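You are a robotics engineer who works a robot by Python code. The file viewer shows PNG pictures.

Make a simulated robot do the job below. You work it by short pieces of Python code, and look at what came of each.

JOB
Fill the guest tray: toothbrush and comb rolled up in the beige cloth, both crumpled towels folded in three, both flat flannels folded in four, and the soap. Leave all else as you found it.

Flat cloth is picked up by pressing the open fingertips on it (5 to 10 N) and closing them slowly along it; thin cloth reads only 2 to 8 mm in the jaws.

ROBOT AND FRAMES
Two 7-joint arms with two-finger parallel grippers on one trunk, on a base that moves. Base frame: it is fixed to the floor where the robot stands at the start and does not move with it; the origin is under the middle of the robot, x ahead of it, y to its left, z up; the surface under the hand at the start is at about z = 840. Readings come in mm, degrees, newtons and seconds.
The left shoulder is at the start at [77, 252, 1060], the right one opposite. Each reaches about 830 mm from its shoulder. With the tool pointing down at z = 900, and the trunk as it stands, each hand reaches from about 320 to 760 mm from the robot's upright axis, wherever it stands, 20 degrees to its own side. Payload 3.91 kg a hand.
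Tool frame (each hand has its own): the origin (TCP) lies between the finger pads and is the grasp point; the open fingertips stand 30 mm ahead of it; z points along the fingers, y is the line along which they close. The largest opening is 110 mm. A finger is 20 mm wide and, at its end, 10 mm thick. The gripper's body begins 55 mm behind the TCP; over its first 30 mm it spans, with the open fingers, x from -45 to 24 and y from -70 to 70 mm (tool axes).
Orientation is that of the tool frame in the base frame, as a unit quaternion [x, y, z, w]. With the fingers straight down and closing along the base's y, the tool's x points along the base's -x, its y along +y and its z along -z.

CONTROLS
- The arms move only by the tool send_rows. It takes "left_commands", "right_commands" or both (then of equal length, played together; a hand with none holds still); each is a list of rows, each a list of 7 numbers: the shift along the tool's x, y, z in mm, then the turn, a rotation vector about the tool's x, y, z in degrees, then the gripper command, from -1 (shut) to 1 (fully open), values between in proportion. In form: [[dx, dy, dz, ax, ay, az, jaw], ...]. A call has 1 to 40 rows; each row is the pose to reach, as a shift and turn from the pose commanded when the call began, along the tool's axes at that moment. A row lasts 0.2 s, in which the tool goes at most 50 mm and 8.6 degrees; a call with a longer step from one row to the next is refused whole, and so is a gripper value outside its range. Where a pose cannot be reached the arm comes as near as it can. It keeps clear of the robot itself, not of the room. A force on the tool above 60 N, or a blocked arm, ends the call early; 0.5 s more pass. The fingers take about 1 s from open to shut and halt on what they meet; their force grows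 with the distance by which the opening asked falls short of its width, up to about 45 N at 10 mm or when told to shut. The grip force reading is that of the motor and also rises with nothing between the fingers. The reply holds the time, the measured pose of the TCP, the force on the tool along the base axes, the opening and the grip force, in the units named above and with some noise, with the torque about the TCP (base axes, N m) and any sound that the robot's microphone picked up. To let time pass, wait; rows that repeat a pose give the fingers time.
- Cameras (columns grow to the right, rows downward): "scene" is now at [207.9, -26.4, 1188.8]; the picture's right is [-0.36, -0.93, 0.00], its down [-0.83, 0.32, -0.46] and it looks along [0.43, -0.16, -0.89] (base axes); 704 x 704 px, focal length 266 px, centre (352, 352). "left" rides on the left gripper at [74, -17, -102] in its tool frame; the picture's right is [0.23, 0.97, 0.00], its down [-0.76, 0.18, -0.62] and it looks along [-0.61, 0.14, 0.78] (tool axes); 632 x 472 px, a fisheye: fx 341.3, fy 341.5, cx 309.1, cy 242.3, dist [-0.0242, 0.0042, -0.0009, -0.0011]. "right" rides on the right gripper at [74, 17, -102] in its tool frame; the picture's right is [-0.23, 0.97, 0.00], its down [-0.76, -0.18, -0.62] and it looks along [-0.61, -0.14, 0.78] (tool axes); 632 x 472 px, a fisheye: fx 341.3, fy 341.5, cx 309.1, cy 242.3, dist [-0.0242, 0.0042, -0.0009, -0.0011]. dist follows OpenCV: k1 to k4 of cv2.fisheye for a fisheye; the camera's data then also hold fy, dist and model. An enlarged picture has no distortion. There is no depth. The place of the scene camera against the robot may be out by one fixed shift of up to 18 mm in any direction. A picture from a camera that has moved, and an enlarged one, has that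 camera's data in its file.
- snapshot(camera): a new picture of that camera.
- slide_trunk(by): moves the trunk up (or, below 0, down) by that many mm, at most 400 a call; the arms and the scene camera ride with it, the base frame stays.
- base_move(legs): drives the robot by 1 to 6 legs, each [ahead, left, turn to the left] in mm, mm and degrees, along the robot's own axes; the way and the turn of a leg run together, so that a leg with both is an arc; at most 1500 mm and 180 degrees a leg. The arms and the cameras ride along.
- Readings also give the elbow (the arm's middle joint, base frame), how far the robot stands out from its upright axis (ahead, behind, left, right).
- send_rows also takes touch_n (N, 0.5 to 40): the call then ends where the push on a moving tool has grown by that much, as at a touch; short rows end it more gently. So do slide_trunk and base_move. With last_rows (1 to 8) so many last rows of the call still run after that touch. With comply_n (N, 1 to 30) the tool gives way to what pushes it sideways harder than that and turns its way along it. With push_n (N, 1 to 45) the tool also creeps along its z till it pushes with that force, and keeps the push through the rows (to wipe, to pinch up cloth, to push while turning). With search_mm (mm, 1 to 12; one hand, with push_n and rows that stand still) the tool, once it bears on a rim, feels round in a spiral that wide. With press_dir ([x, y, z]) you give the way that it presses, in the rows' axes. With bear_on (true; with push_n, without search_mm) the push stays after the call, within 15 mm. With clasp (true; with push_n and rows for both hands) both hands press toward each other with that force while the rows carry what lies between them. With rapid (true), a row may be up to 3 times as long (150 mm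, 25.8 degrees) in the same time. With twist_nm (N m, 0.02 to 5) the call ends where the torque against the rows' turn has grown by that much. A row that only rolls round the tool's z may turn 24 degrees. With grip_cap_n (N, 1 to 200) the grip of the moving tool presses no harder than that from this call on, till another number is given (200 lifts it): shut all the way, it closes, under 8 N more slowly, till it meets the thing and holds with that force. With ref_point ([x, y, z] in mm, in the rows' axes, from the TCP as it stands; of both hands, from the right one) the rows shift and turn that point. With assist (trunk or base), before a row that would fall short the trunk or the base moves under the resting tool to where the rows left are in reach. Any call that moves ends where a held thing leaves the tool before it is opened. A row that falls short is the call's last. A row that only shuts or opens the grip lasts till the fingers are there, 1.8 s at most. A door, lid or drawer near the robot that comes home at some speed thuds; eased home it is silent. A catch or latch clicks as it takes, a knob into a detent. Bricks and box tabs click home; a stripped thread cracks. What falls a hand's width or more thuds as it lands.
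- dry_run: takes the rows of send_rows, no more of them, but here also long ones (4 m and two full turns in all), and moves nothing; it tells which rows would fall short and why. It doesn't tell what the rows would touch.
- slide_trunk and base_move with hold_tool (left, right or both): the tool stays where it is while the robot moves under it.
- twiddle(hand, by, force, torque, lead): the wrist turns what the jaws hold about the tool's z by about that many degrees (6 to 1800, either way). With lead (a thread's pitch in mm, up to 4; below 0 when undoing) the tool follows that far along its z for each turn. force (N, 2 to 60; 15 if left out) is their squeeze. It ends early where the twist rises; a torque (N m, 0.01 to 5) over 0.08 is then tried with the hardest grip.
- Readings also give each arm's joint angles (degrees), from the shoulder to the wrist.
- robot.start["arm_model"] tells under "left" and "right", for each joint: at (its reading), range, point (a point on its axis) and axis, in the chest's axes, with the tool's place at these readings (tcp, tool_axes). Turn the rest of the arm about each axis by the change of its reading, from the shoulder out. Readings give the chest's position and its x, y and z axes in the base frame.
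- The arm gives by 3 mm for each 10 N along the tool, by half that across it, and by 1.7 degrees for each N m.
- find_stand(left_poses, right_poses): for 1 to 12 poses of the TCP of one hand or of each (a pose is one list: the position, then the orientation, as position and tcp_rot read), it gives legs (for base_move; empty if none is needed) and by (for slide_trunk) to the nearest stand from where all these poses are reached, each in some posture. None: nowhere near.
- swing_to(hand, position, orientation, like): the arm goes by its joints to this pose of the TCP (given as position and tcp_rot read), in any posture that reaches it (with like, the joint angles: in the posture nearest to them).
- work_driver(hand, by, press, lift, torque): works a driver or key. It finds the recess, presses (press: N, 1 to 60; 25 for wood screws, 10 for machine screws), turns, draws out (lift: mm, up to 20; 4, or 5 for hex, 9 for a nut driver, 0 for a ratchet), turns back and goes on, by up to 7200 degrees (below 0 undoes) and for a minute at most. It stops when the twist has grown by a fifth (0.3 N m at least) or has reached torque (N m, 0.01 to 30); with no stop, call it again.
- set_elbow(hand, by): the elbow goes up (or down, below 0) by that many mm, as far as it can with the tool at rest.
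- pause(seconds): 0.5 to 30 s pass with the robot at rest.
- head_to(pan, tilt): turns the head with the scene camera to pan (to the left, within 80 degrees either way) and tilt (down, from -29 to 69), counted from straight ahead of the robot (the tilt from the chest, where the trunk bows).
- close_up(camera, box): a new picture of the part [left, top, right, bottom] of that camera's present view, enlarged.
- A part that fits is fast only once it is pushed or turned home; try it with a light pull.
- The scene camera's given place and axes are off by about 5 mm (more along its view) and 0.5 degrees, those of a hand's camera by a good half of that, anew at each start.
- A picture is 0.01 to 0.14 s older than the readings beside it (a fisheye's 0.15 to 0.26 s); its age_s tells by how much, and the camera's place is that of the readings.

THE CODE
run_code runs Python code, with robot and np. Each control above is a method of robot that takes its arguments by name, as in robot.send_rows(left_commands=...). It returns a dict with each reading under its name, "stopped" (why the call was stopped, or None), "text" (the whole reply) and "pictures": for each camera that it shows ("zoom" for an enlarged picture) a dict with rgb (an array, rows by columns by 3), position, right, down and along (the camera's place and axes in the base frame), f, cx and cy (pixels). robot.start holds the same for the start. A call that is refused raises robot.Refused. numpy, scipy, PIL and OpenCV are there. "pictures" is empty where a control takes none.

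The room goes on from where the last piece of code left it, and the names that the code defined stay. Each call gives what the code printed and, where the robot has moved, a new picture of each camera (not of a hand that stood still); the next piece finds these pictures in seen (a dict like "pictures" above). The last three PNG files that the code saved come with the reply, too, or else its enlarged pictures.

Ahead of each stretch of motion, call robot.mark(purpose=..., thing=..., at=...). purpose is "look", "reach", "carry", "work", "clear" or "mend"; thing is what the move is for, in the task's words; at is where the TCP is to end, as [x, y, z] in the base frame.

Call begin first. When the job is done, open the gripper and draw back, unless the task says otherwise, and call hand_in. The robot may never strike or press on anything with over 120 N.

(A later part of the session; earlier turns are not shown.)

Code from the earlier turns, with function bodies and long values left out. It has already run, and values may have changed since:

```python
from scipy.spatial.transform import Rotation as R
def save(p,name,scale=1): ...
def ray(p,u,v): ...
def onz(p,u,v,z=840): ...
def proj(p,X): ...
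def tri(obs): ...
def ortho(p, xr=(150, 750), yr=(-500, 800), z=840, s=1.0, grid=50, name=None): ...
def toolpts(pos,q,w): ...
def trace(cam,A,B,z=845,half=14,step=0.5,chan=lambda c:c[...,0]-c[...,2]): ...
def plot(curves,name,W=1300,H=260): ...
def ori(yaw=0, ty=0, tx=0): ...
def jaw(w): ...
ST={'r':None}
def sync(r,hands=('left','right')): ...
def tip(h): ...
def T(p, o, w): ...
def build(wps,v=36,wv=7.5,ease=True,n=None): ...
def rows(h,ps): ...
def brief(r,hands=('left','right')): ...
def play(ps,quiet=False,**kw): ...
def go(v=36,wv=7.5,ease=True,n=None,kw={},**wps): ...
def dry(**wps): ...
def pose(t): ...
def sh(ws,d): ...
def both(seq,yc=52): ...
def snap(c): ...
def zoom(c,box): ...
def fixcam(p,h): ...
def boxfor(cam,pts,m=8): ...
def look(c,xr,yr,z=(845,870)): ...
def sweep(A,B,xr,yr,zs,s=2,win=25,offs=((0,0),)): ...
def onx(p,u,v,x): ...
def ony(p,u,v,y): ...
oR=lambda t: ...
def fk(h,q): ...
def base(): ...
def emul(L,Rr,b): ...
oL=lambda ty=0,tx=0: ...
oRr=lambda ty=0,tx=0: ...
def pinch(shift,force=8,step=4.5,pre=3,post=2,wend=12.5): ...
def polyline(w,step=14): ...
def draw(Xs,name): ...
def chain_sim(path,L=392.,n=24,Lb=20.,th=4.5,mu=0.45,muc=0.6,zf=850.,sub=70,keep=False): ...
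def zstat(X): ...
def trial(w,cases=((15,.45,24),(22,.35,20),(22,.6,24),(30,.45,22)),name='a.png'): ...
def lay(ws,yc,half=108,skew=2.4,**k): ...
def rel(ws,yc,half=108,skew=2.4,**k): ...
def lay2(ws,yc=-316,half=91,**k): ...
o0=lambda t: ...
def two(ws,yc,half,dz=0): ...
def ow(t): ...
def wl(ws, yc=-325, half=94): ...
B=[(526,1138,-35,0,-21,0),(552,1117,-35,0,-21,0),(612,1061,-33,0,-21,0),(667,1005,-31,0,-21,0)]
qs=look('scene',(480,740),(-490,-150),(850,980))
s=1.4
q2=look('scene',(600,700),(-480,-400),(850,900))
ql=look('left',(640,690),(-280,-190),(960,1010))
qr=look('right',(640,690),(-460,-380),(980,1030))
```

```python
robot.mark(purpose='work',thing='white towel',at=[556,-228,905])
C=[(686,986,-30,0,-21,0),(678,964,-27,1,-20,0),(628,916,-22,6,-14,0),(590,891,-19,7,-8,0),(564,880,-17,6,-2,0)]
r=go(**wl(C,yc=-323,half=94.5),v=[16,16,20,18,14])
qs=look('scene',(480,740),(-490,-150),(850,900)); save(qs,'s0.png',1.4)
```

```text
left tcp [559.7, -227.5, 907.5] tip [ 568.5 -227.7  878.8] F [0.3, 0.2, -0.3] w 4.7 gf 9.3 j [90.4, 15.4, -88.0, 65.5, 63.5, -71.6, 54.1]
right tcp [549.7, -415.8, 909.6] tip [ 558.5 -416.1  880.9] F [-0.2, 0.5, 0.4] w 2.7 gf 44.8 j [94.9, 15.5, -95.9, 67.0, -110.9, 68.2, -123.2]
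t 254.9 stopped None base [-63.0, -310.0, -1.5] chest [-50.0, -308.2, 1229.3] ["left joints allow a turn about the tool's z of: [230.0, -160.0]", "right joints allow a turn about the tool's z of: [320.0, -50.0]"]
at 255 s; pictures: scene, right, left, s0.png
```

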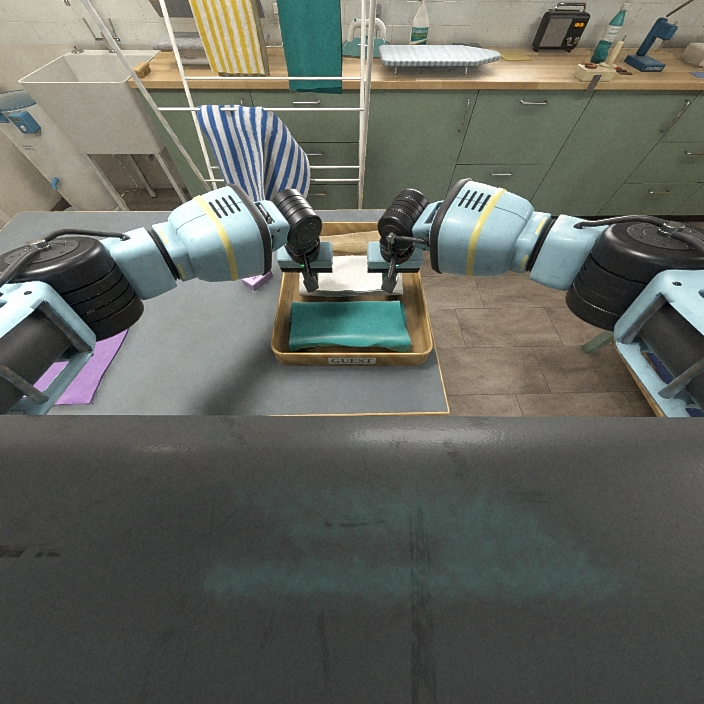

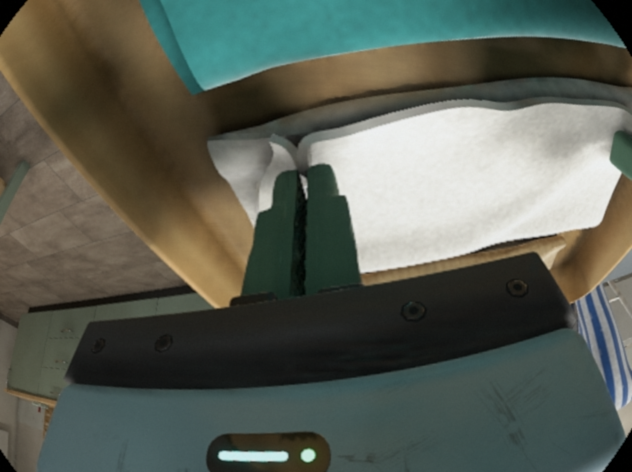

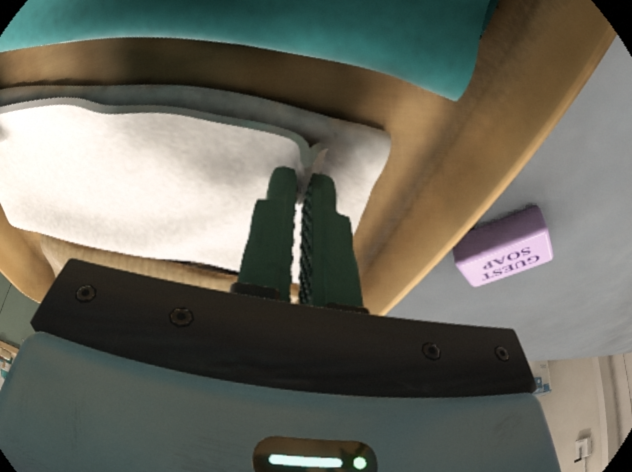

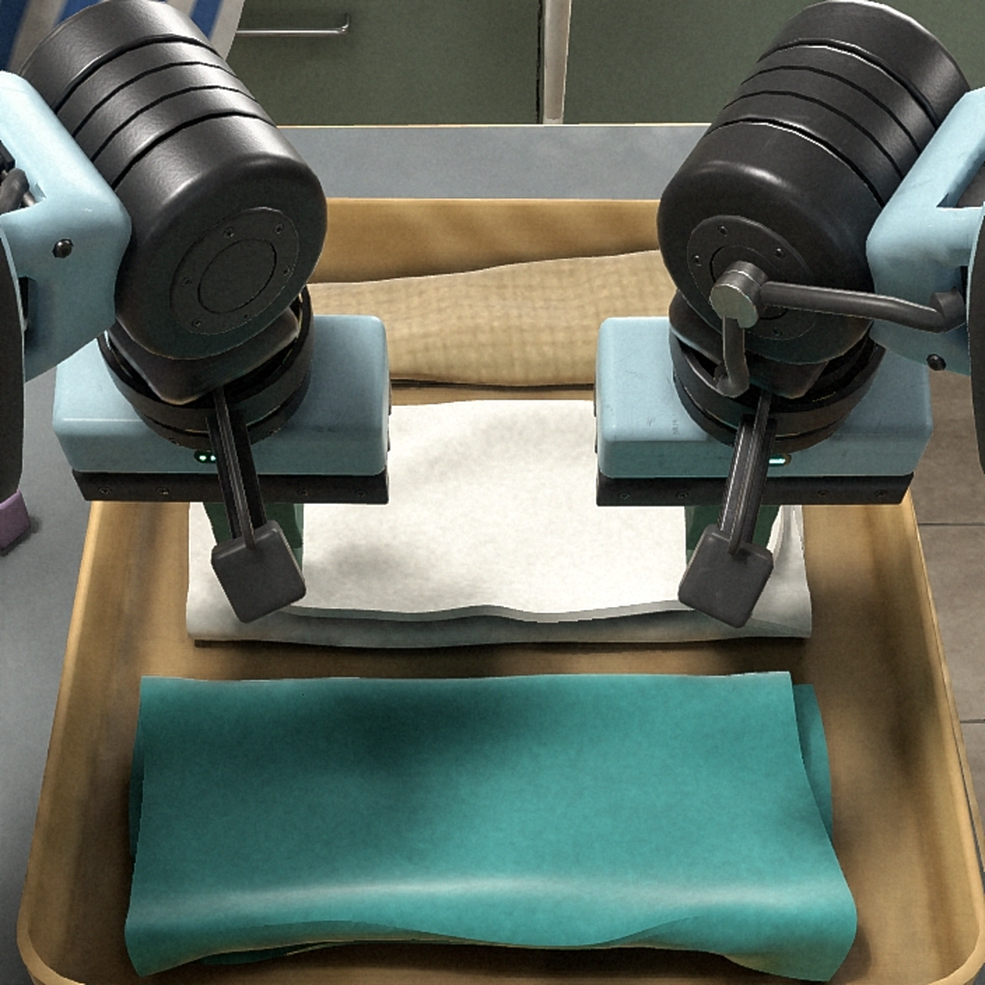

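```python
s=1.4
for u,v,z in [(500,401,868),(430,610,868),(560,612,868),(500,646,854)]:
    print(onz(qs,u/s,v/s,z).round(0))
ql=look('left',(530,680),(-290,-180),(855,880)); save(ql,'l0.png',1.3)
qr=look('right',(530,680),(-470,-360),(855,880)); save(qr,'r0.png',1.3)
```

```text
[ 667. -325.  868.]
[ 540. -293.  868.]
[ 538. -347.  868.]
[ 532. -322.  854.]
at 255 s; pictures: l0.png, r0.png
```

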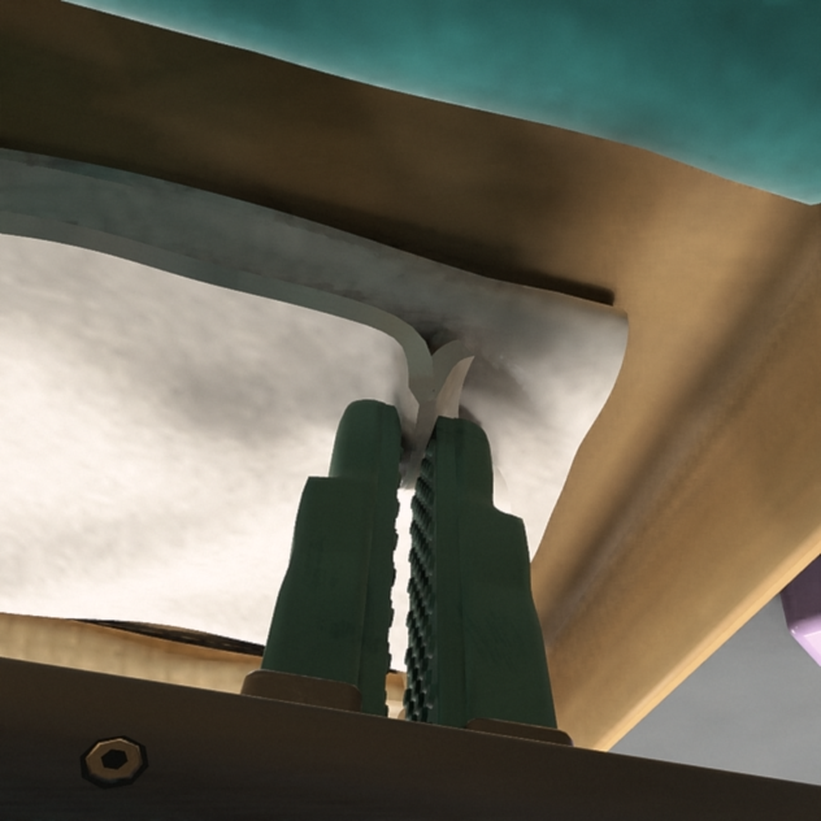

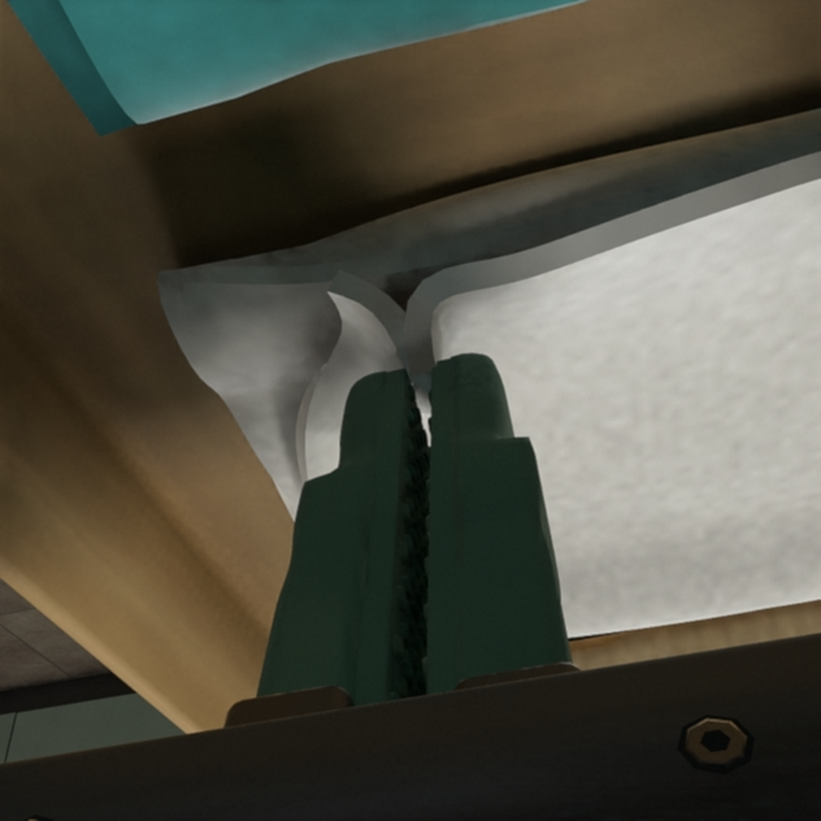

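```python
def wl2(ws,yc=-323):
    L=[];Rr=[]
    for x,z,t,half,w in ws:
        d=wl([(x,z,t,6,0,w)],yc,half); L+=d['left']; Rr+=d['right']
    return dict(left=L,right=Rr)
r=go(**wl2([(561,867,-17,95.5,0)]),n=2,ease=False)
r=go(**wl2([(561,866,-17,99,13),(561,866,-17,110,36)]),n=5,ease=False)
robot.mark(purpose='clear',thing='white towel',at=[540,-210,950])
r=go(**wl2([(560,880,-17,111,38),(548,925,-14,112,38)]),n=4)
qs=look('scene',(480,740),(-490,-150),(850,900)); save(qs,'s0.png',1.4)
ql=look('left',(530,680),(-290,-180),(855,880)); save(ql,'l0.png',1.3)
qr=look('right',(530,680),(-470,-360),(855,880)); save(qr,'r0.png',1.3)
```

```text
left tcp [557.1, -226.3, 896.0] tip [ 565.9 -226.4  867.3] F [0.4, -0.3, 0.5] w 4.7 gf 9.2 j [89.3, 15.5, -88.2, 65.4, 62.7, -70.8, 54.4]
right tcp [547.1, -416.9, 896.5] tip [ 555.9 -417.2  867.8] F [0.1, 0.5, 1.4] w 2.7 gf 45.1 j [93.7, 15.6, -96.4, 66.8, -111.7, 67.0, -122.9]
t 255.6 stopped None base [-63.0, -310.0, -1.5] chest [-50.1, -308.2, 1229.3] ["left joints allow a turn about the tool's z of: [230.0, -160.0]", "right joints allow a turn about the tool's z of: [320.0, -50.0]"]
left tcp [557.3, -211.8, 894.2] tip [ 566.1 -212.   865.5] F [-0.1, -0.2, -0.2] w 35.6 gf 0.1 j [89.9, 17.7, -89.4, 66.9, 63.6, -69.7, 54.2]
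right tcp [546.8, -430.9, 895.3] tip [ 555.6 -431.2  866.6] F [0.1, 0.9, 1.1] w 35.8 gf 0.3 j [93.8, 17.7, -96.5, 68.4, -111.8, 66.6, -123.2]
t 257.1 stopped None base [-63.0, -310.1, -1.5] chest [-49.7, -308.2, 1228.8] ["left joints allow a turn about the tool's z of: [230.0, -160.0]", "right joints allow a turn about the tool's z of: [320.0, -50.0]"]
left tcp [546.2, -208.1, 954.0] tip [ 553.5 -208.2  924.9] F [-0.1, 0.0, -0.5] w 35.6 gf 0.1 j [94.3, 20.2, -85.9, 72.4, 68.5, -78.4, 53.8]
right tcp [535.6, -433.6, 954.5] tip [ 542.9 -433.8  925.4] F [-0.5, 0.9, 0.2] w 35.6 gf 0.1 j [99.0, 20.2, -93.9, 73.8, -106.3, 74.2, -123.5]
t 258.4 stopped None base [-63.0, -310.0, -1.5] chest [-49.5, -308.1, 1228.8] ["left joints allow a turn about the tool's z of: [230.0, -120.0]", "right joints allow a turn about the tool's z of: [320.0, -50.0]"]
at 258 s; pictures: scene, right, left, s0.png, l0.png, r0.png
```

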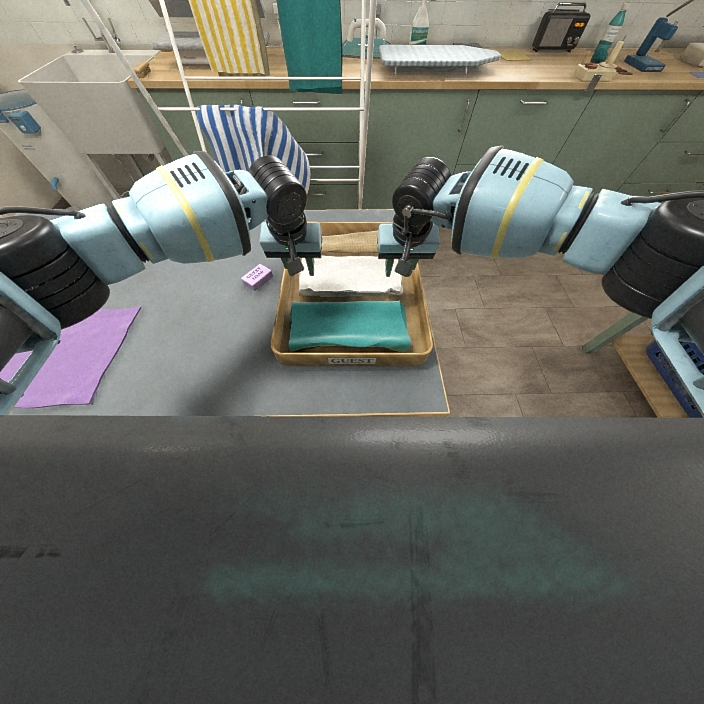

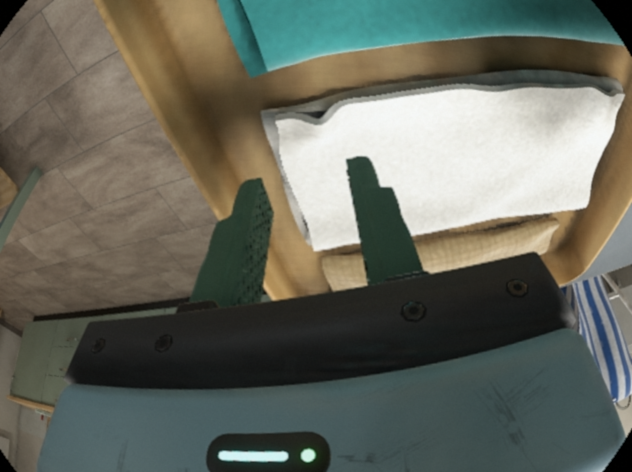

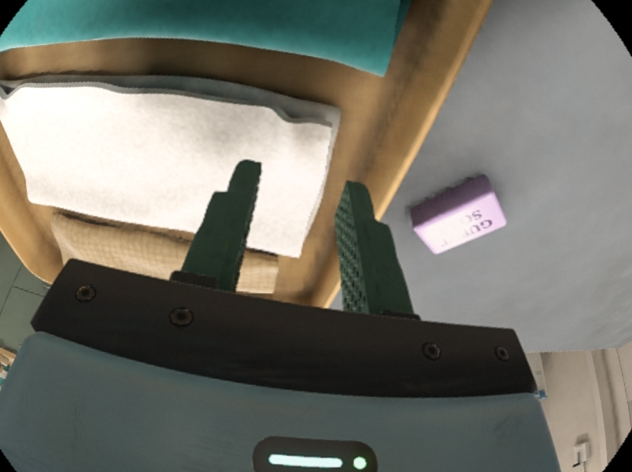

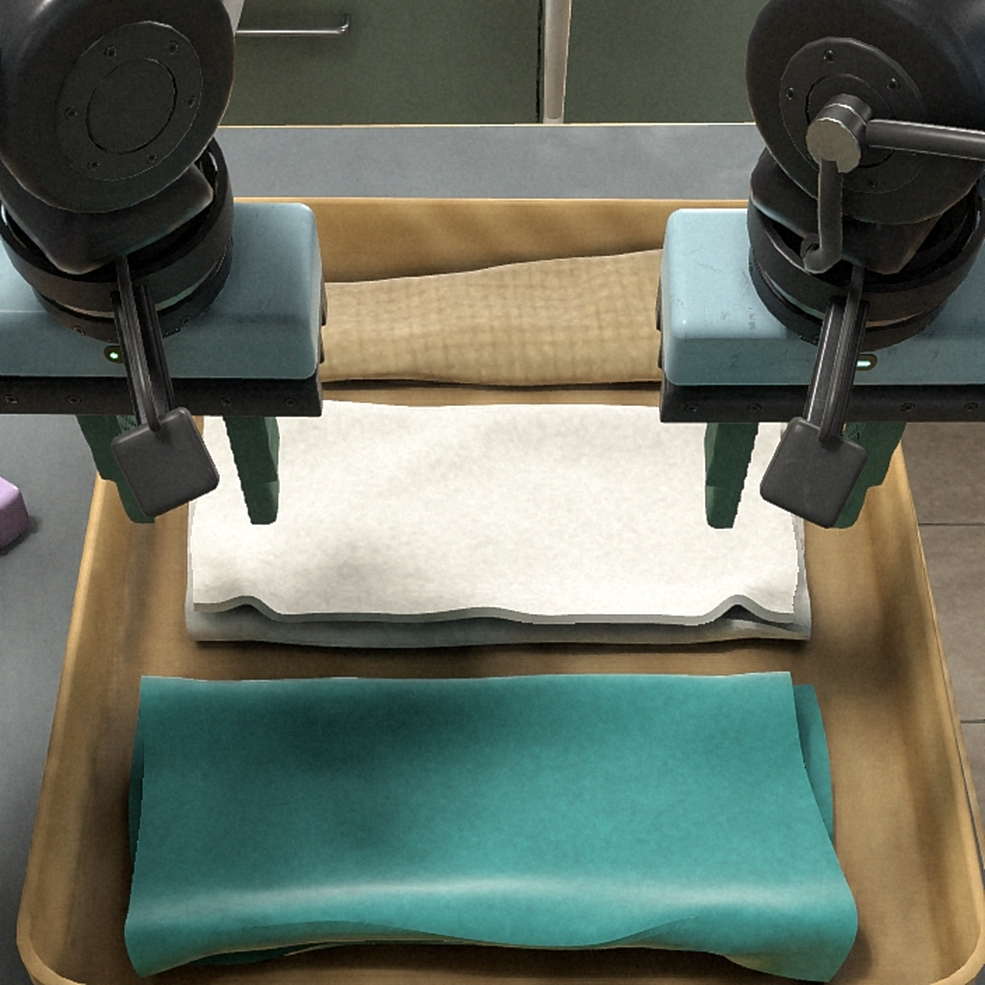

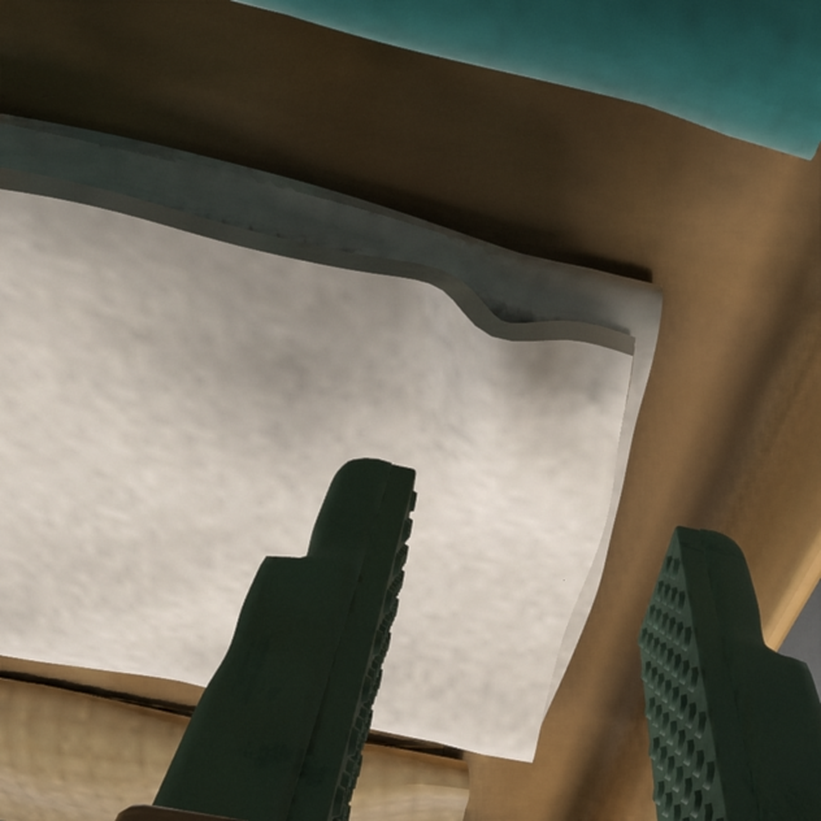

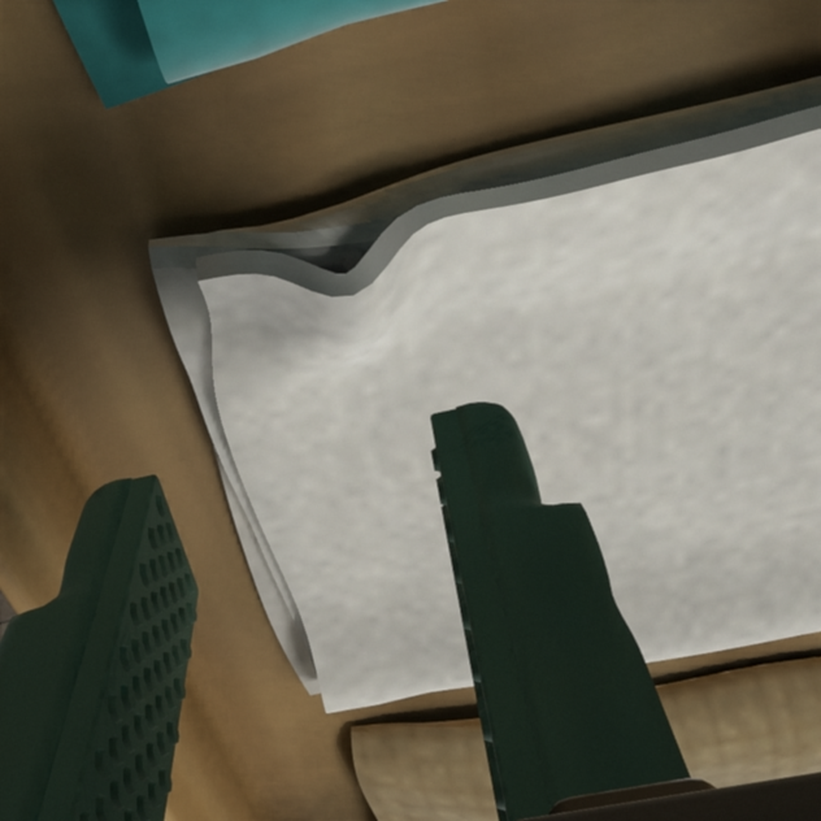

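```python
def bpose(): return np.array(ST['r']['robot x, y, heading'],float)
def emul2(b,**wps):
    c=bpose(); Rz=R.from_euler('z',c[2]-b[2],degrees=True); out={}
    for h in wps: out[h]=[(Rz.apply(p-np.array([b[0],b[1],0]))+np.array([c[0],c[1],0]),Rz*o,w) for p,o,w in wps[h]]
    return dry(**out)
def fold1(yc,xc=394,half=110):
    ws=[(xc,900,0,18,40),(xc,852,0,18,40),(xc+20,990,-5,18,0),(xc+40,985,-10,18,0),(xc-20,930,-30,18,0),(xc-80,868,-45,18,0),(xc-90,900,-30,18,30)]
    return dict(left=[T((x,yc+half,z),oL(t,tx),w) for x,z,t,tx,w in ws],right=[T((x,yc-half,z),oRr(t,tx),w) for x,z,t,tx,w in ws])
for b in [(-130,476,0),(-180,476,0),(-220,476,0)]:
    for yc in (335,617):
        print(b,yc); emul2(b,**fold1(yc))
```

```text
(-130, 476, 0) 335
every row is in reach
(-130, 476, 0) 617
every row is in reach
(-180, 476, 0) 335
every row is in reach
(-180, 476, 0) 617
every row is in reach
(-220, 476, 0) 335
every row is in reach
(-220, 476, 0) 617
every row is in reach
at 258 s; pictures: scene
```

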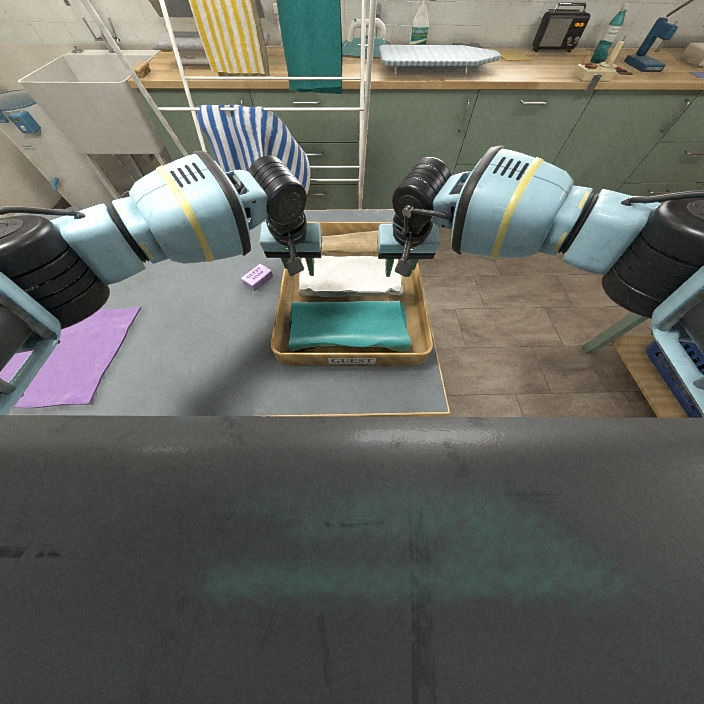

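```python
robot.mark(purpose='reach',thing='flannels',at=[475,590,955])
r=robot.base_move(legs=[[-77,780,1.3]]); sync(r); brief(r)
qs=look('scene',(240,550),(180,780),(845,850)); save(qs,'s0.png',1.4)
ortho(qs,(240,550),(180,780),848.5,1.8,50,'o0.png');
```

```text
left tcp [490.6, 576.0, 954.2] tip [497.8 575.8 925.1] F [0.0, 0.2, -0.3] w 35.6 gf 0.1 j [94.3, 20.2, -85.9, 72.5, 68.5, -78.4, 53.8]
right tcp [480.0, 351.9, 954.2] tip [487.3 351.7 925.1] F [-0.8, 0.3, 0.5] w 35.6 gf 0.2 j [98.9, 20.1, -94.0, 73.7, -106.3, 74.2, -123.5]
t 265.8 stopped None base [-114.6, 477.4, -1.7] chest [-104.8, 477.8, 1228.9] []
at 266 s; pictures: scene, right, left, s0.png, o0.png
```

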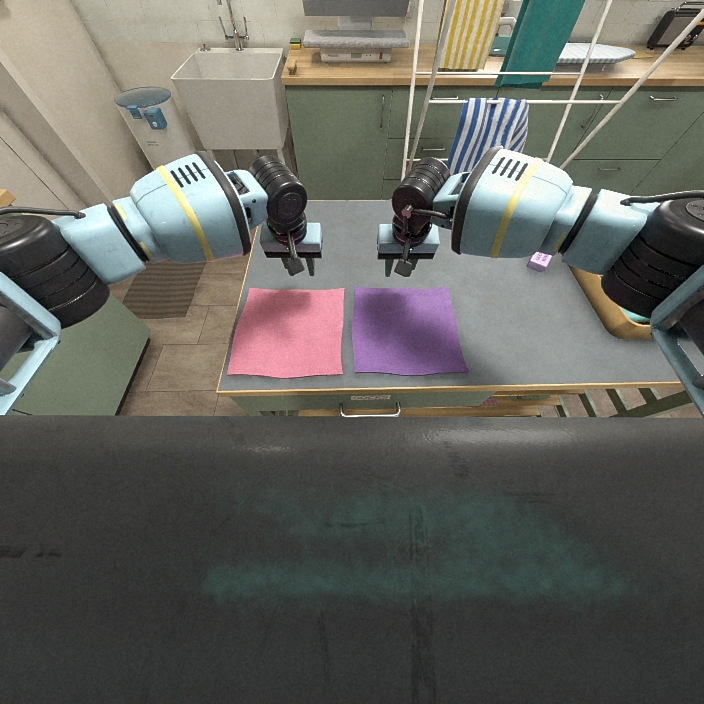

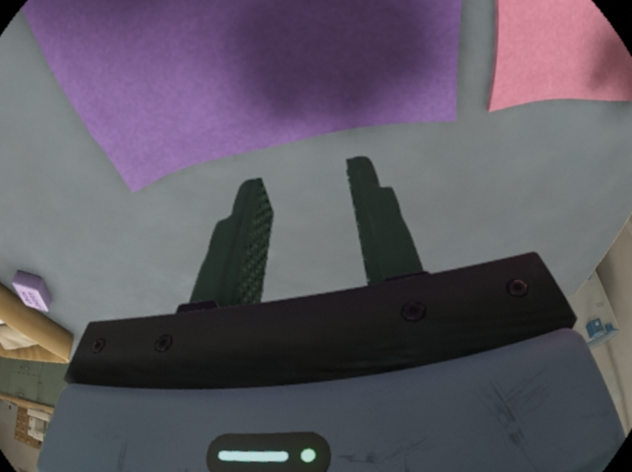

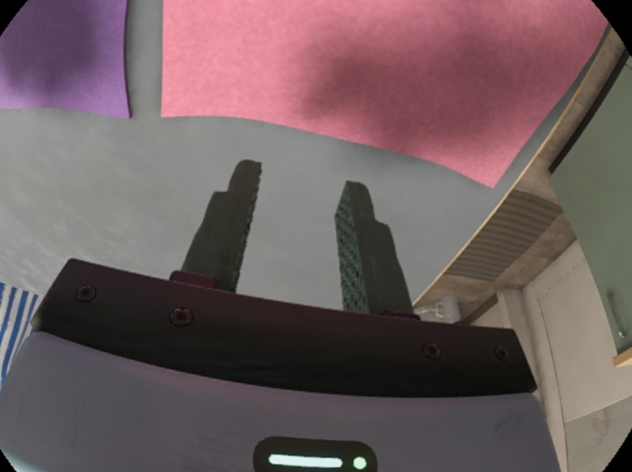

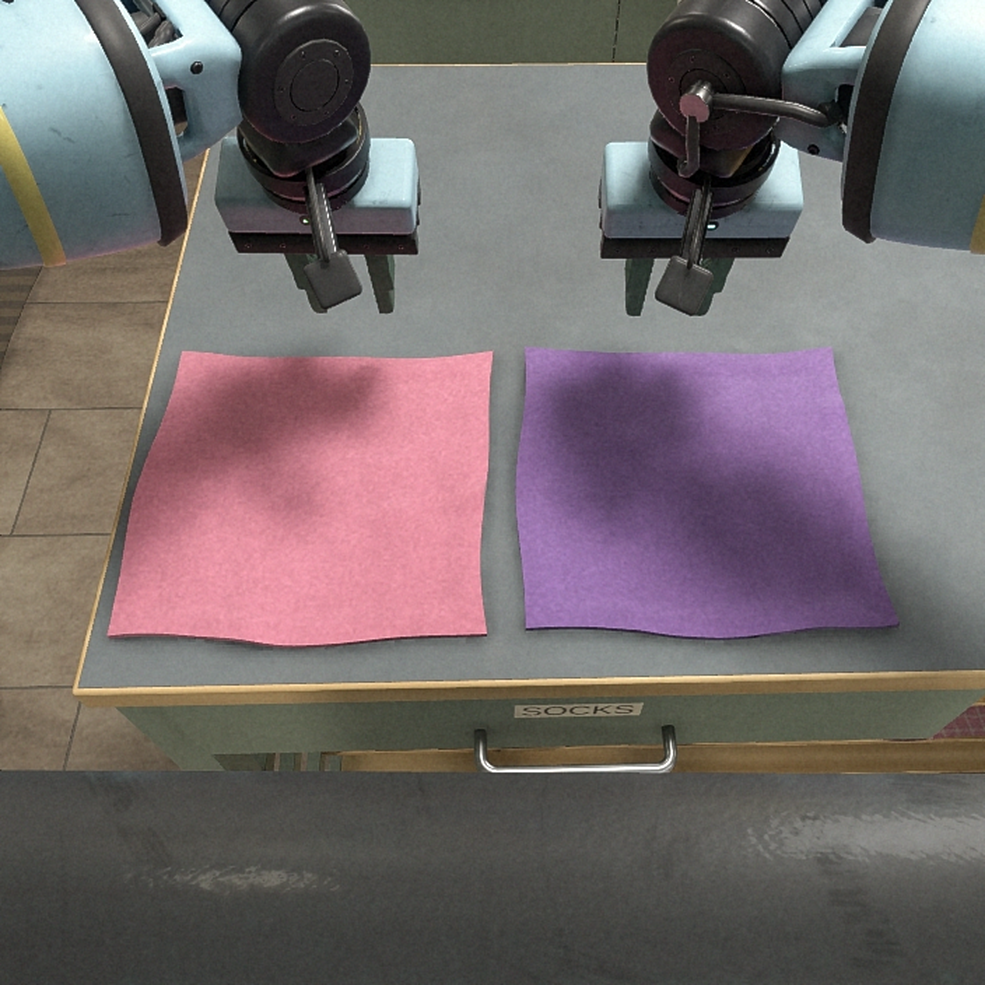

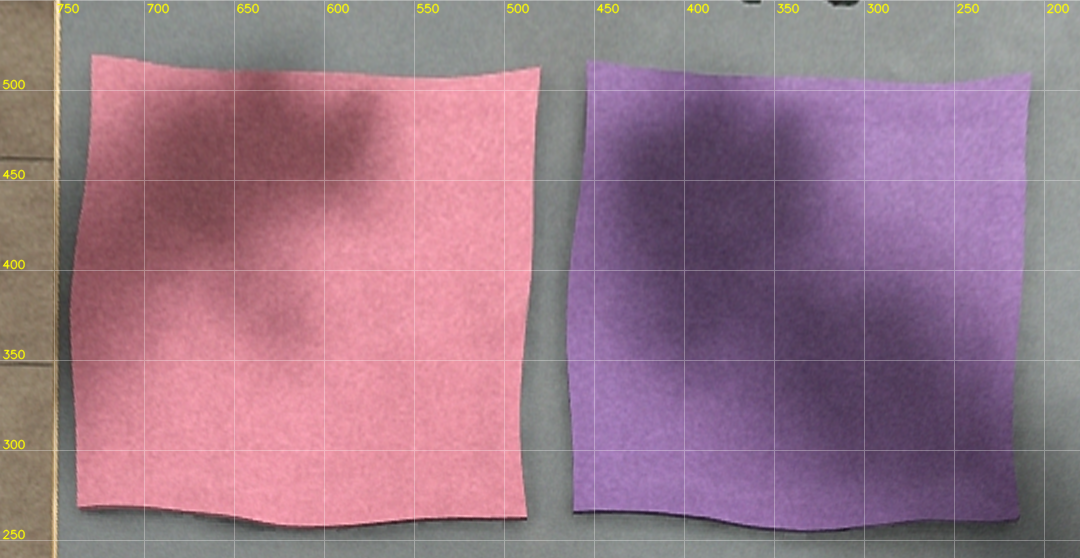

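```python
pl=fixcam(snap('left'),'left'); pr=fixcam(snap('right'),'right')
s=1.4
for nm,sc,lc,rc in [('pinkFL',(182,351),(494,187),None),('pinkFR',(493,351),(162,117),(489,111)),('purpFL',(526,348),(131,119),(456,122)),('purpFR',(832,348),None,(134,192))]:
    obs=[(qs,sc[0]/s,sc[1]/s)]+([(pl,*lc)] if lc else [])+([(pr,*rc)] if rc else [])
    print(nm,[onz(o[0],o[1],o[2],846.5).round(1) for o in obs],tri(obs)[0].round(1))
q=look('scene',(255,285),(455,500),(845,850)); save(q,'s0.png',1)
```

```text
pinkFL [array([521.4, 729.9, 846.5]), array([525.8, 731. , 846.5])] [526.9 732.9 842.7]
pinkFR [array([514.4, 479.7, 846.5]), array([524.2, 476.9, 846.5]), array([519.3, 478.7, 846.5])] [520.1 478.9 845.7]
purpFL [array([516.9, 453. , 846.5]), array([528.3, 451.2, 846.5]), array([525.1, 452.2, 846.5])] [525.5 452.3 844.2]
purpFR [array([510. , 206.2, 846.5]), array([517.3, 201.7, 846.5])] [515.4 203.1 844.6]
at 266 s; pictures: s0.png
```

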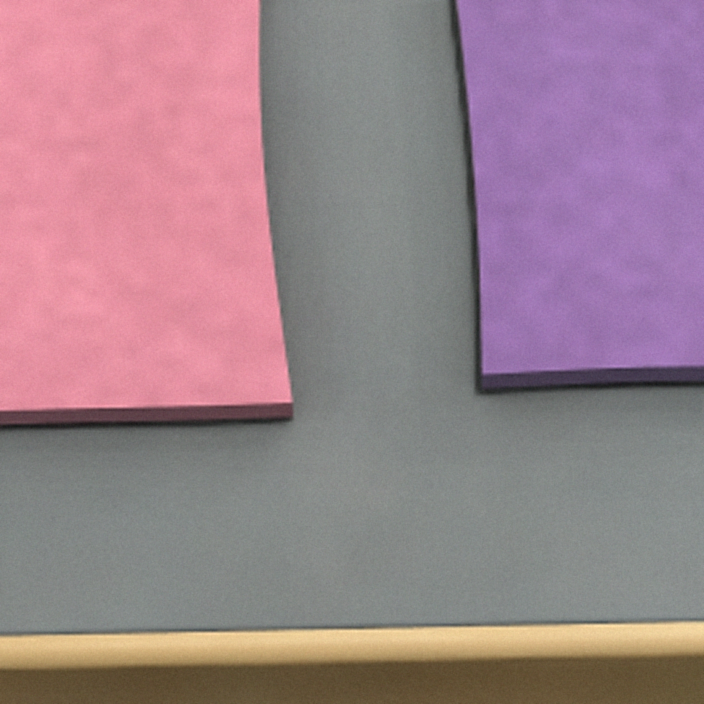

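```python
robot.mark(purpose='reach',thing='purple flannel',at=[398,452,880])
def oF(h,ty,tx,hd=-1.4): return R.from_euler('z',hd,degrees=True)*(oL(ty,tx) if h=='left' else oRr(ty,tx))
L=[T((440,500,915),ori(-50,-6,-9),38),T((398,445,872),oF('left',0,18),40)]
Rr=[T((435,282,915),ori(-50,-6,9),38),T((392.5,231,872),oF('right',0,18),40)]
r=go(left=L,right=Rr)
pl=fixcam(snap('left'),'left'); pr=fixcam(snap('right'),'right')
a=ortho(pl,(250,550),(380,500),848.5,2.6,25); b=ortho(pr,(250,550),(190,310),848.5,2.6,25)
save(np.hstack([a,b]),'o0.png',1.3)
```

```text
left tcp [398.5, 454.3, 900.1] tip [398.3 445.  871.6] F [-0.2, 0.3, -0.5] w 38.6 gf 0.1 j [87.3, 14.0, -86.9, 75.1, 82.2, -68.2, -30.9]
right tcp [392.0, 221.2, 900.8] tip [392.2 230.5 872.3] F [-0.3, 0.3, 0.7] w 38.6 gf 0.1 j [84.3, 46.6, -82.4, 86.4, -89.4, 70.0, -54.1]
t 269.0 stopped None base [-114.6, 477.5, -1.7] chest [-105.3, 477.7, 1229.4] ["left joints allow a turn about the tool's z of: [140.0, -200.0]", "right joints allow a turn about the tool's z of: [220.0, -110.0]"]
at 269 s; pictures: scene, right, left, o0.png
```

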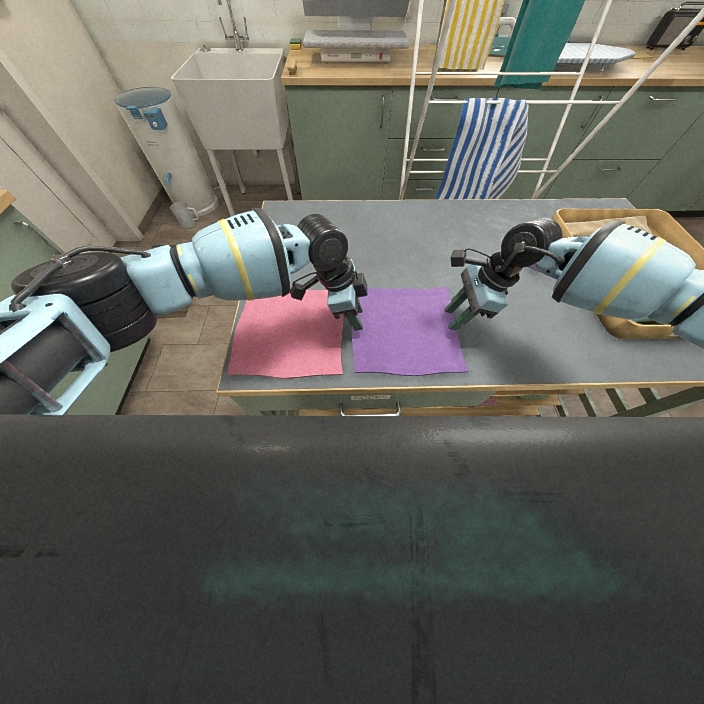

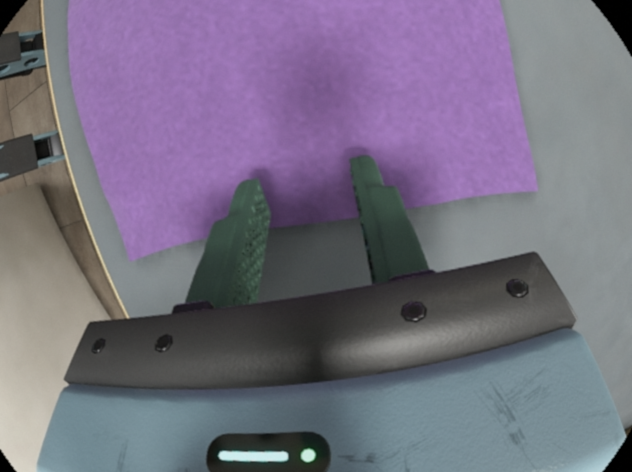

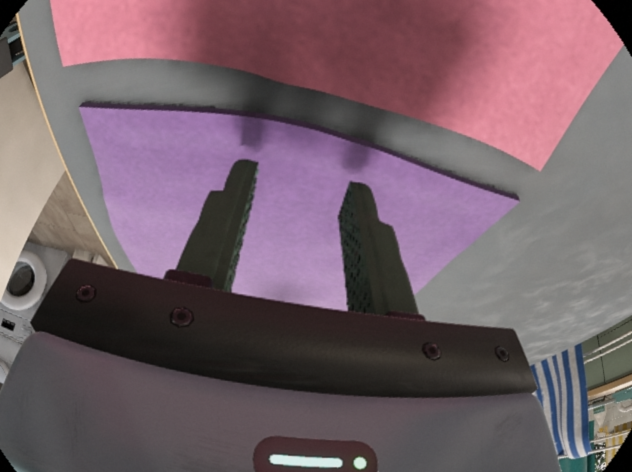

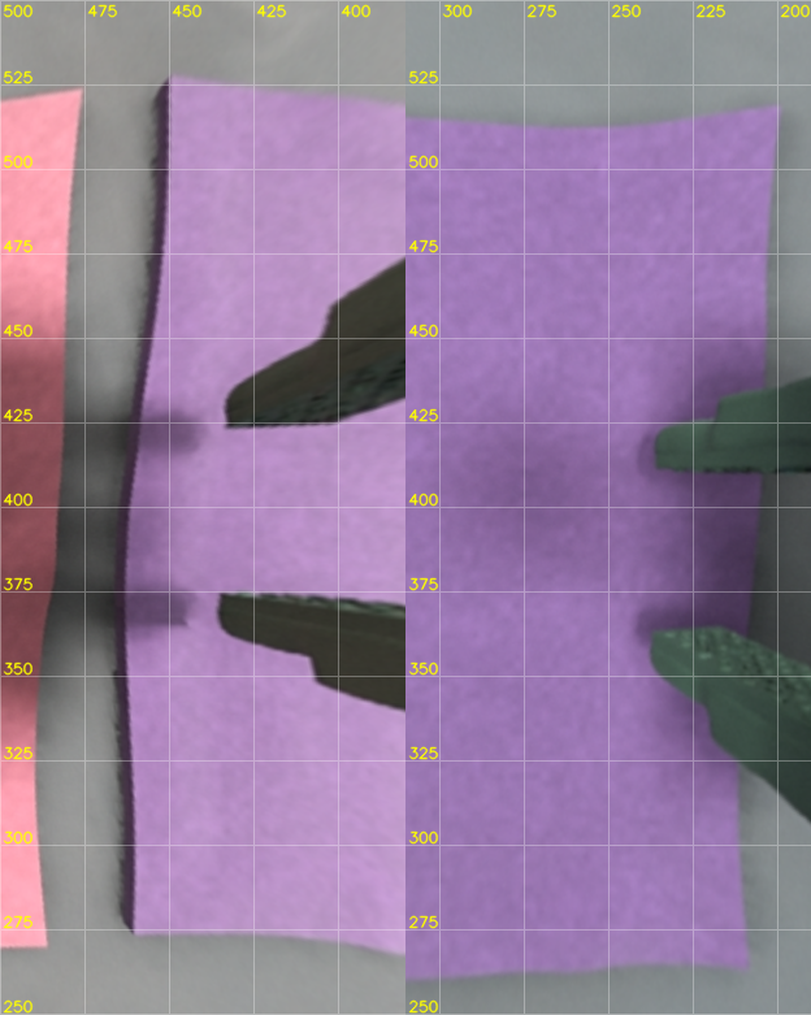

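```python
r=go(left=[T((400,440,853),oF('left',0,18),40)],right=[T((391,225,853),oF('right',0,18),40)],n=3,ease=False)
r=pinch({'left':(0,0,0),'right':(0,0,0)},force=8)
save(look('scene',(250,540),(180,490),(845,880)),'s0.png',1.3)
```

```text
left tcp [400.4, 448.7, 881.3] tip [400.2 439.4 852.8] F [0.0, 0.4, -0.2] w 38.6 gf 0.1 j [85.7, 12.3, -87.3, 72.0, 81.2, -66.9, -32.1]
right tcp [390.7, 215.0, 882.0] tip [390.9 224.3 853.5] F [-0.5, 0.2, 0.5] w 38.6 gf 0.0 j [82.5, 46.5, -82.7, 84.8, -89.8, 68.3, -56.0]
t 270.0 stopped None base [-114.6, 477.5, -1.7] chest [-105.3, 477.5, 1229.4] ["left joints allow a turn about the tool's z of: [140.0, -210.0]", "right joints allow a turn about the tool's z of: [220.0, -110.0]"]
left tcp [400.2, 446.3, 878.2] tip [400.1 437.1 849.7] F [0.9, -0.6, 6.2] w 3.8 gf 44.8 j [85.2, 11.6, -87.1, 71.0, 80.8, -66.9, -32.3]
right tcp [391.1, 218.5, 878.4] tip [391.4 227.8 849.9] F [-0.1, -0.3, 9.6] w 4.9 gf 11.6 j [82.1, 45.9, -82.7, 84.4, -90.4, 67.9, -55.5]
t 279.1 stopped None base [-114.6, 477.5, -1.7] chest [-106.7, 477.7, 1229.3] ["left joints allow a turn about the tool's z of: [140.0, -210.0]", "right joints allow a turn about the tool's z of: [220.0, -110.0]"]
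at 279 s; pictures: scene, right, left, s0.png
```

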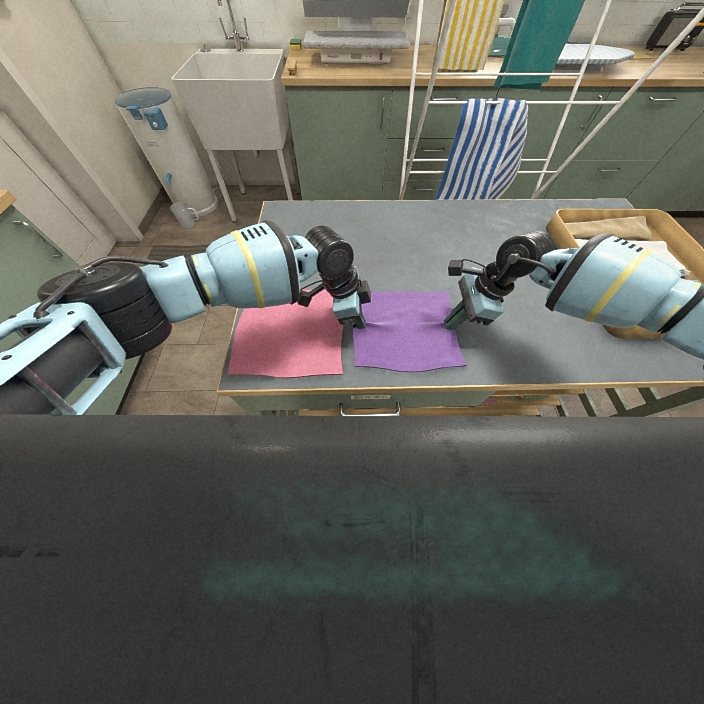

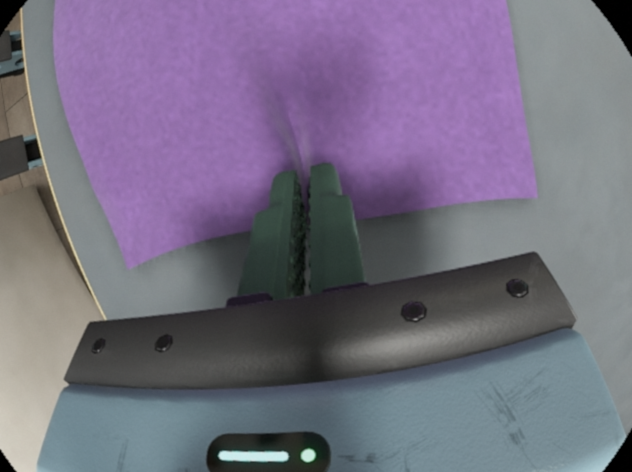

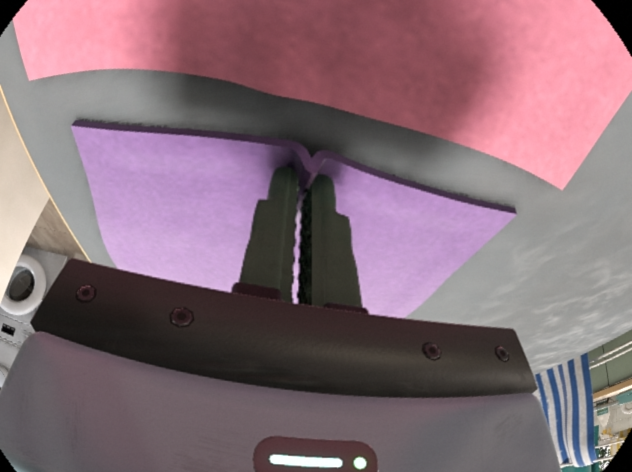

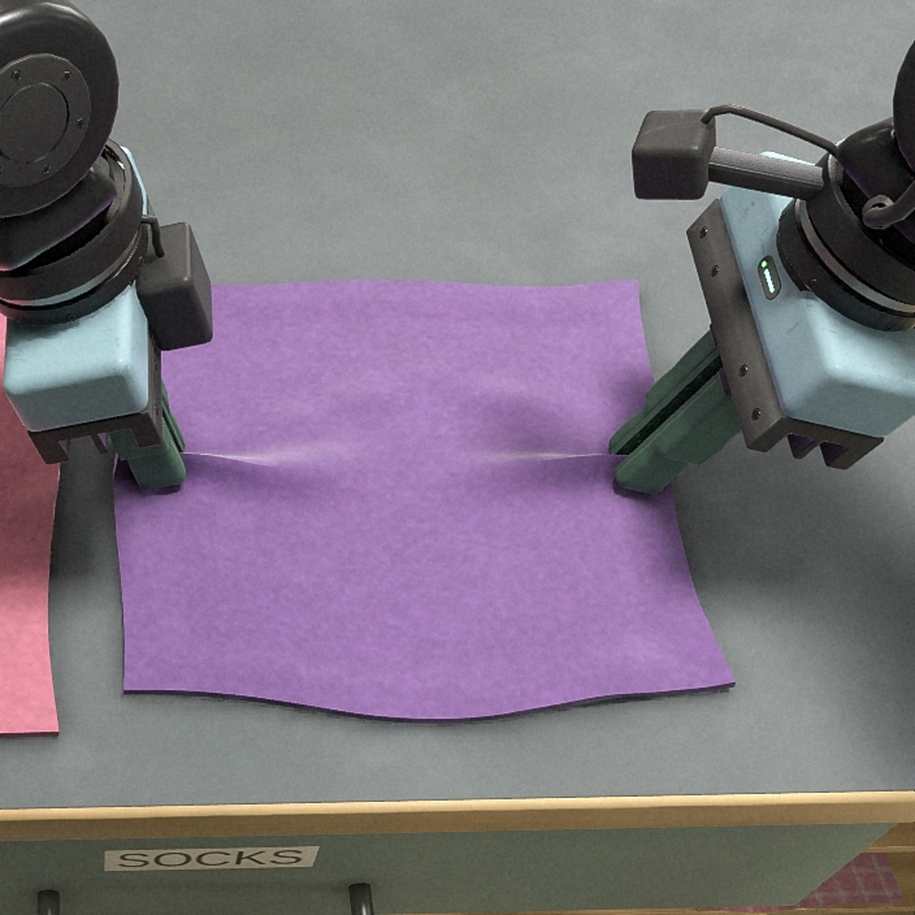

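```python
robot.mark(purpose='work',thing='purple flannel',at=[435,450,1000])
def fl(ws,yc,half,sk=4.3):
    return dict(left=[T((x+sk,yc+half,z),oF('left',t,18),w) for x,z,t,w in ws],right=[T((x-sk,yc-half,z),oF('right',t,18),w) for x,z,t,w in ws])
r=go(**fl([(396,875,0,0),(405,935,0,0),(432,975,0,0)],332.5,107.5),v=[14,22,20])
qs=look('scene',(330,500),(180,490),(845,1000)); save(qs,'s0.png',1.3)
save(look('left',(380,480),(400,470),(850,980)),'l0.png',1.3)
```

```text
left tcp [437.2, 449.3, 1000.0] tip [436.8 440.  971.5] F [0.0, -1.3, -0.6] w 3.8 gf 45.0 j [96.1, 10.5, -80.9, 67.7, 88.7, -78.2, -34.7]
right tcp [427.0, 215.8, 998.7] tip [427.1 225.1 970.2] F [-0.3, 1.8, 0.4] w 4.7 gf 10.7 j [93.3, 44.1, -77.6, 81.3, -84.6, 81.8, -55.0]
t 281.4 stopped None base [-114.6, 477.5, -1.7] chest [-104.8, 477.3, 1228.2] ["left joints allow a turn about the tool's z of: [130.0, -200.0]", "right joints allow a turn about the tool's z of: [230.0, -110.0]"]
at 282 s; pictures: scene, right, left, s0.png, l0.png
```

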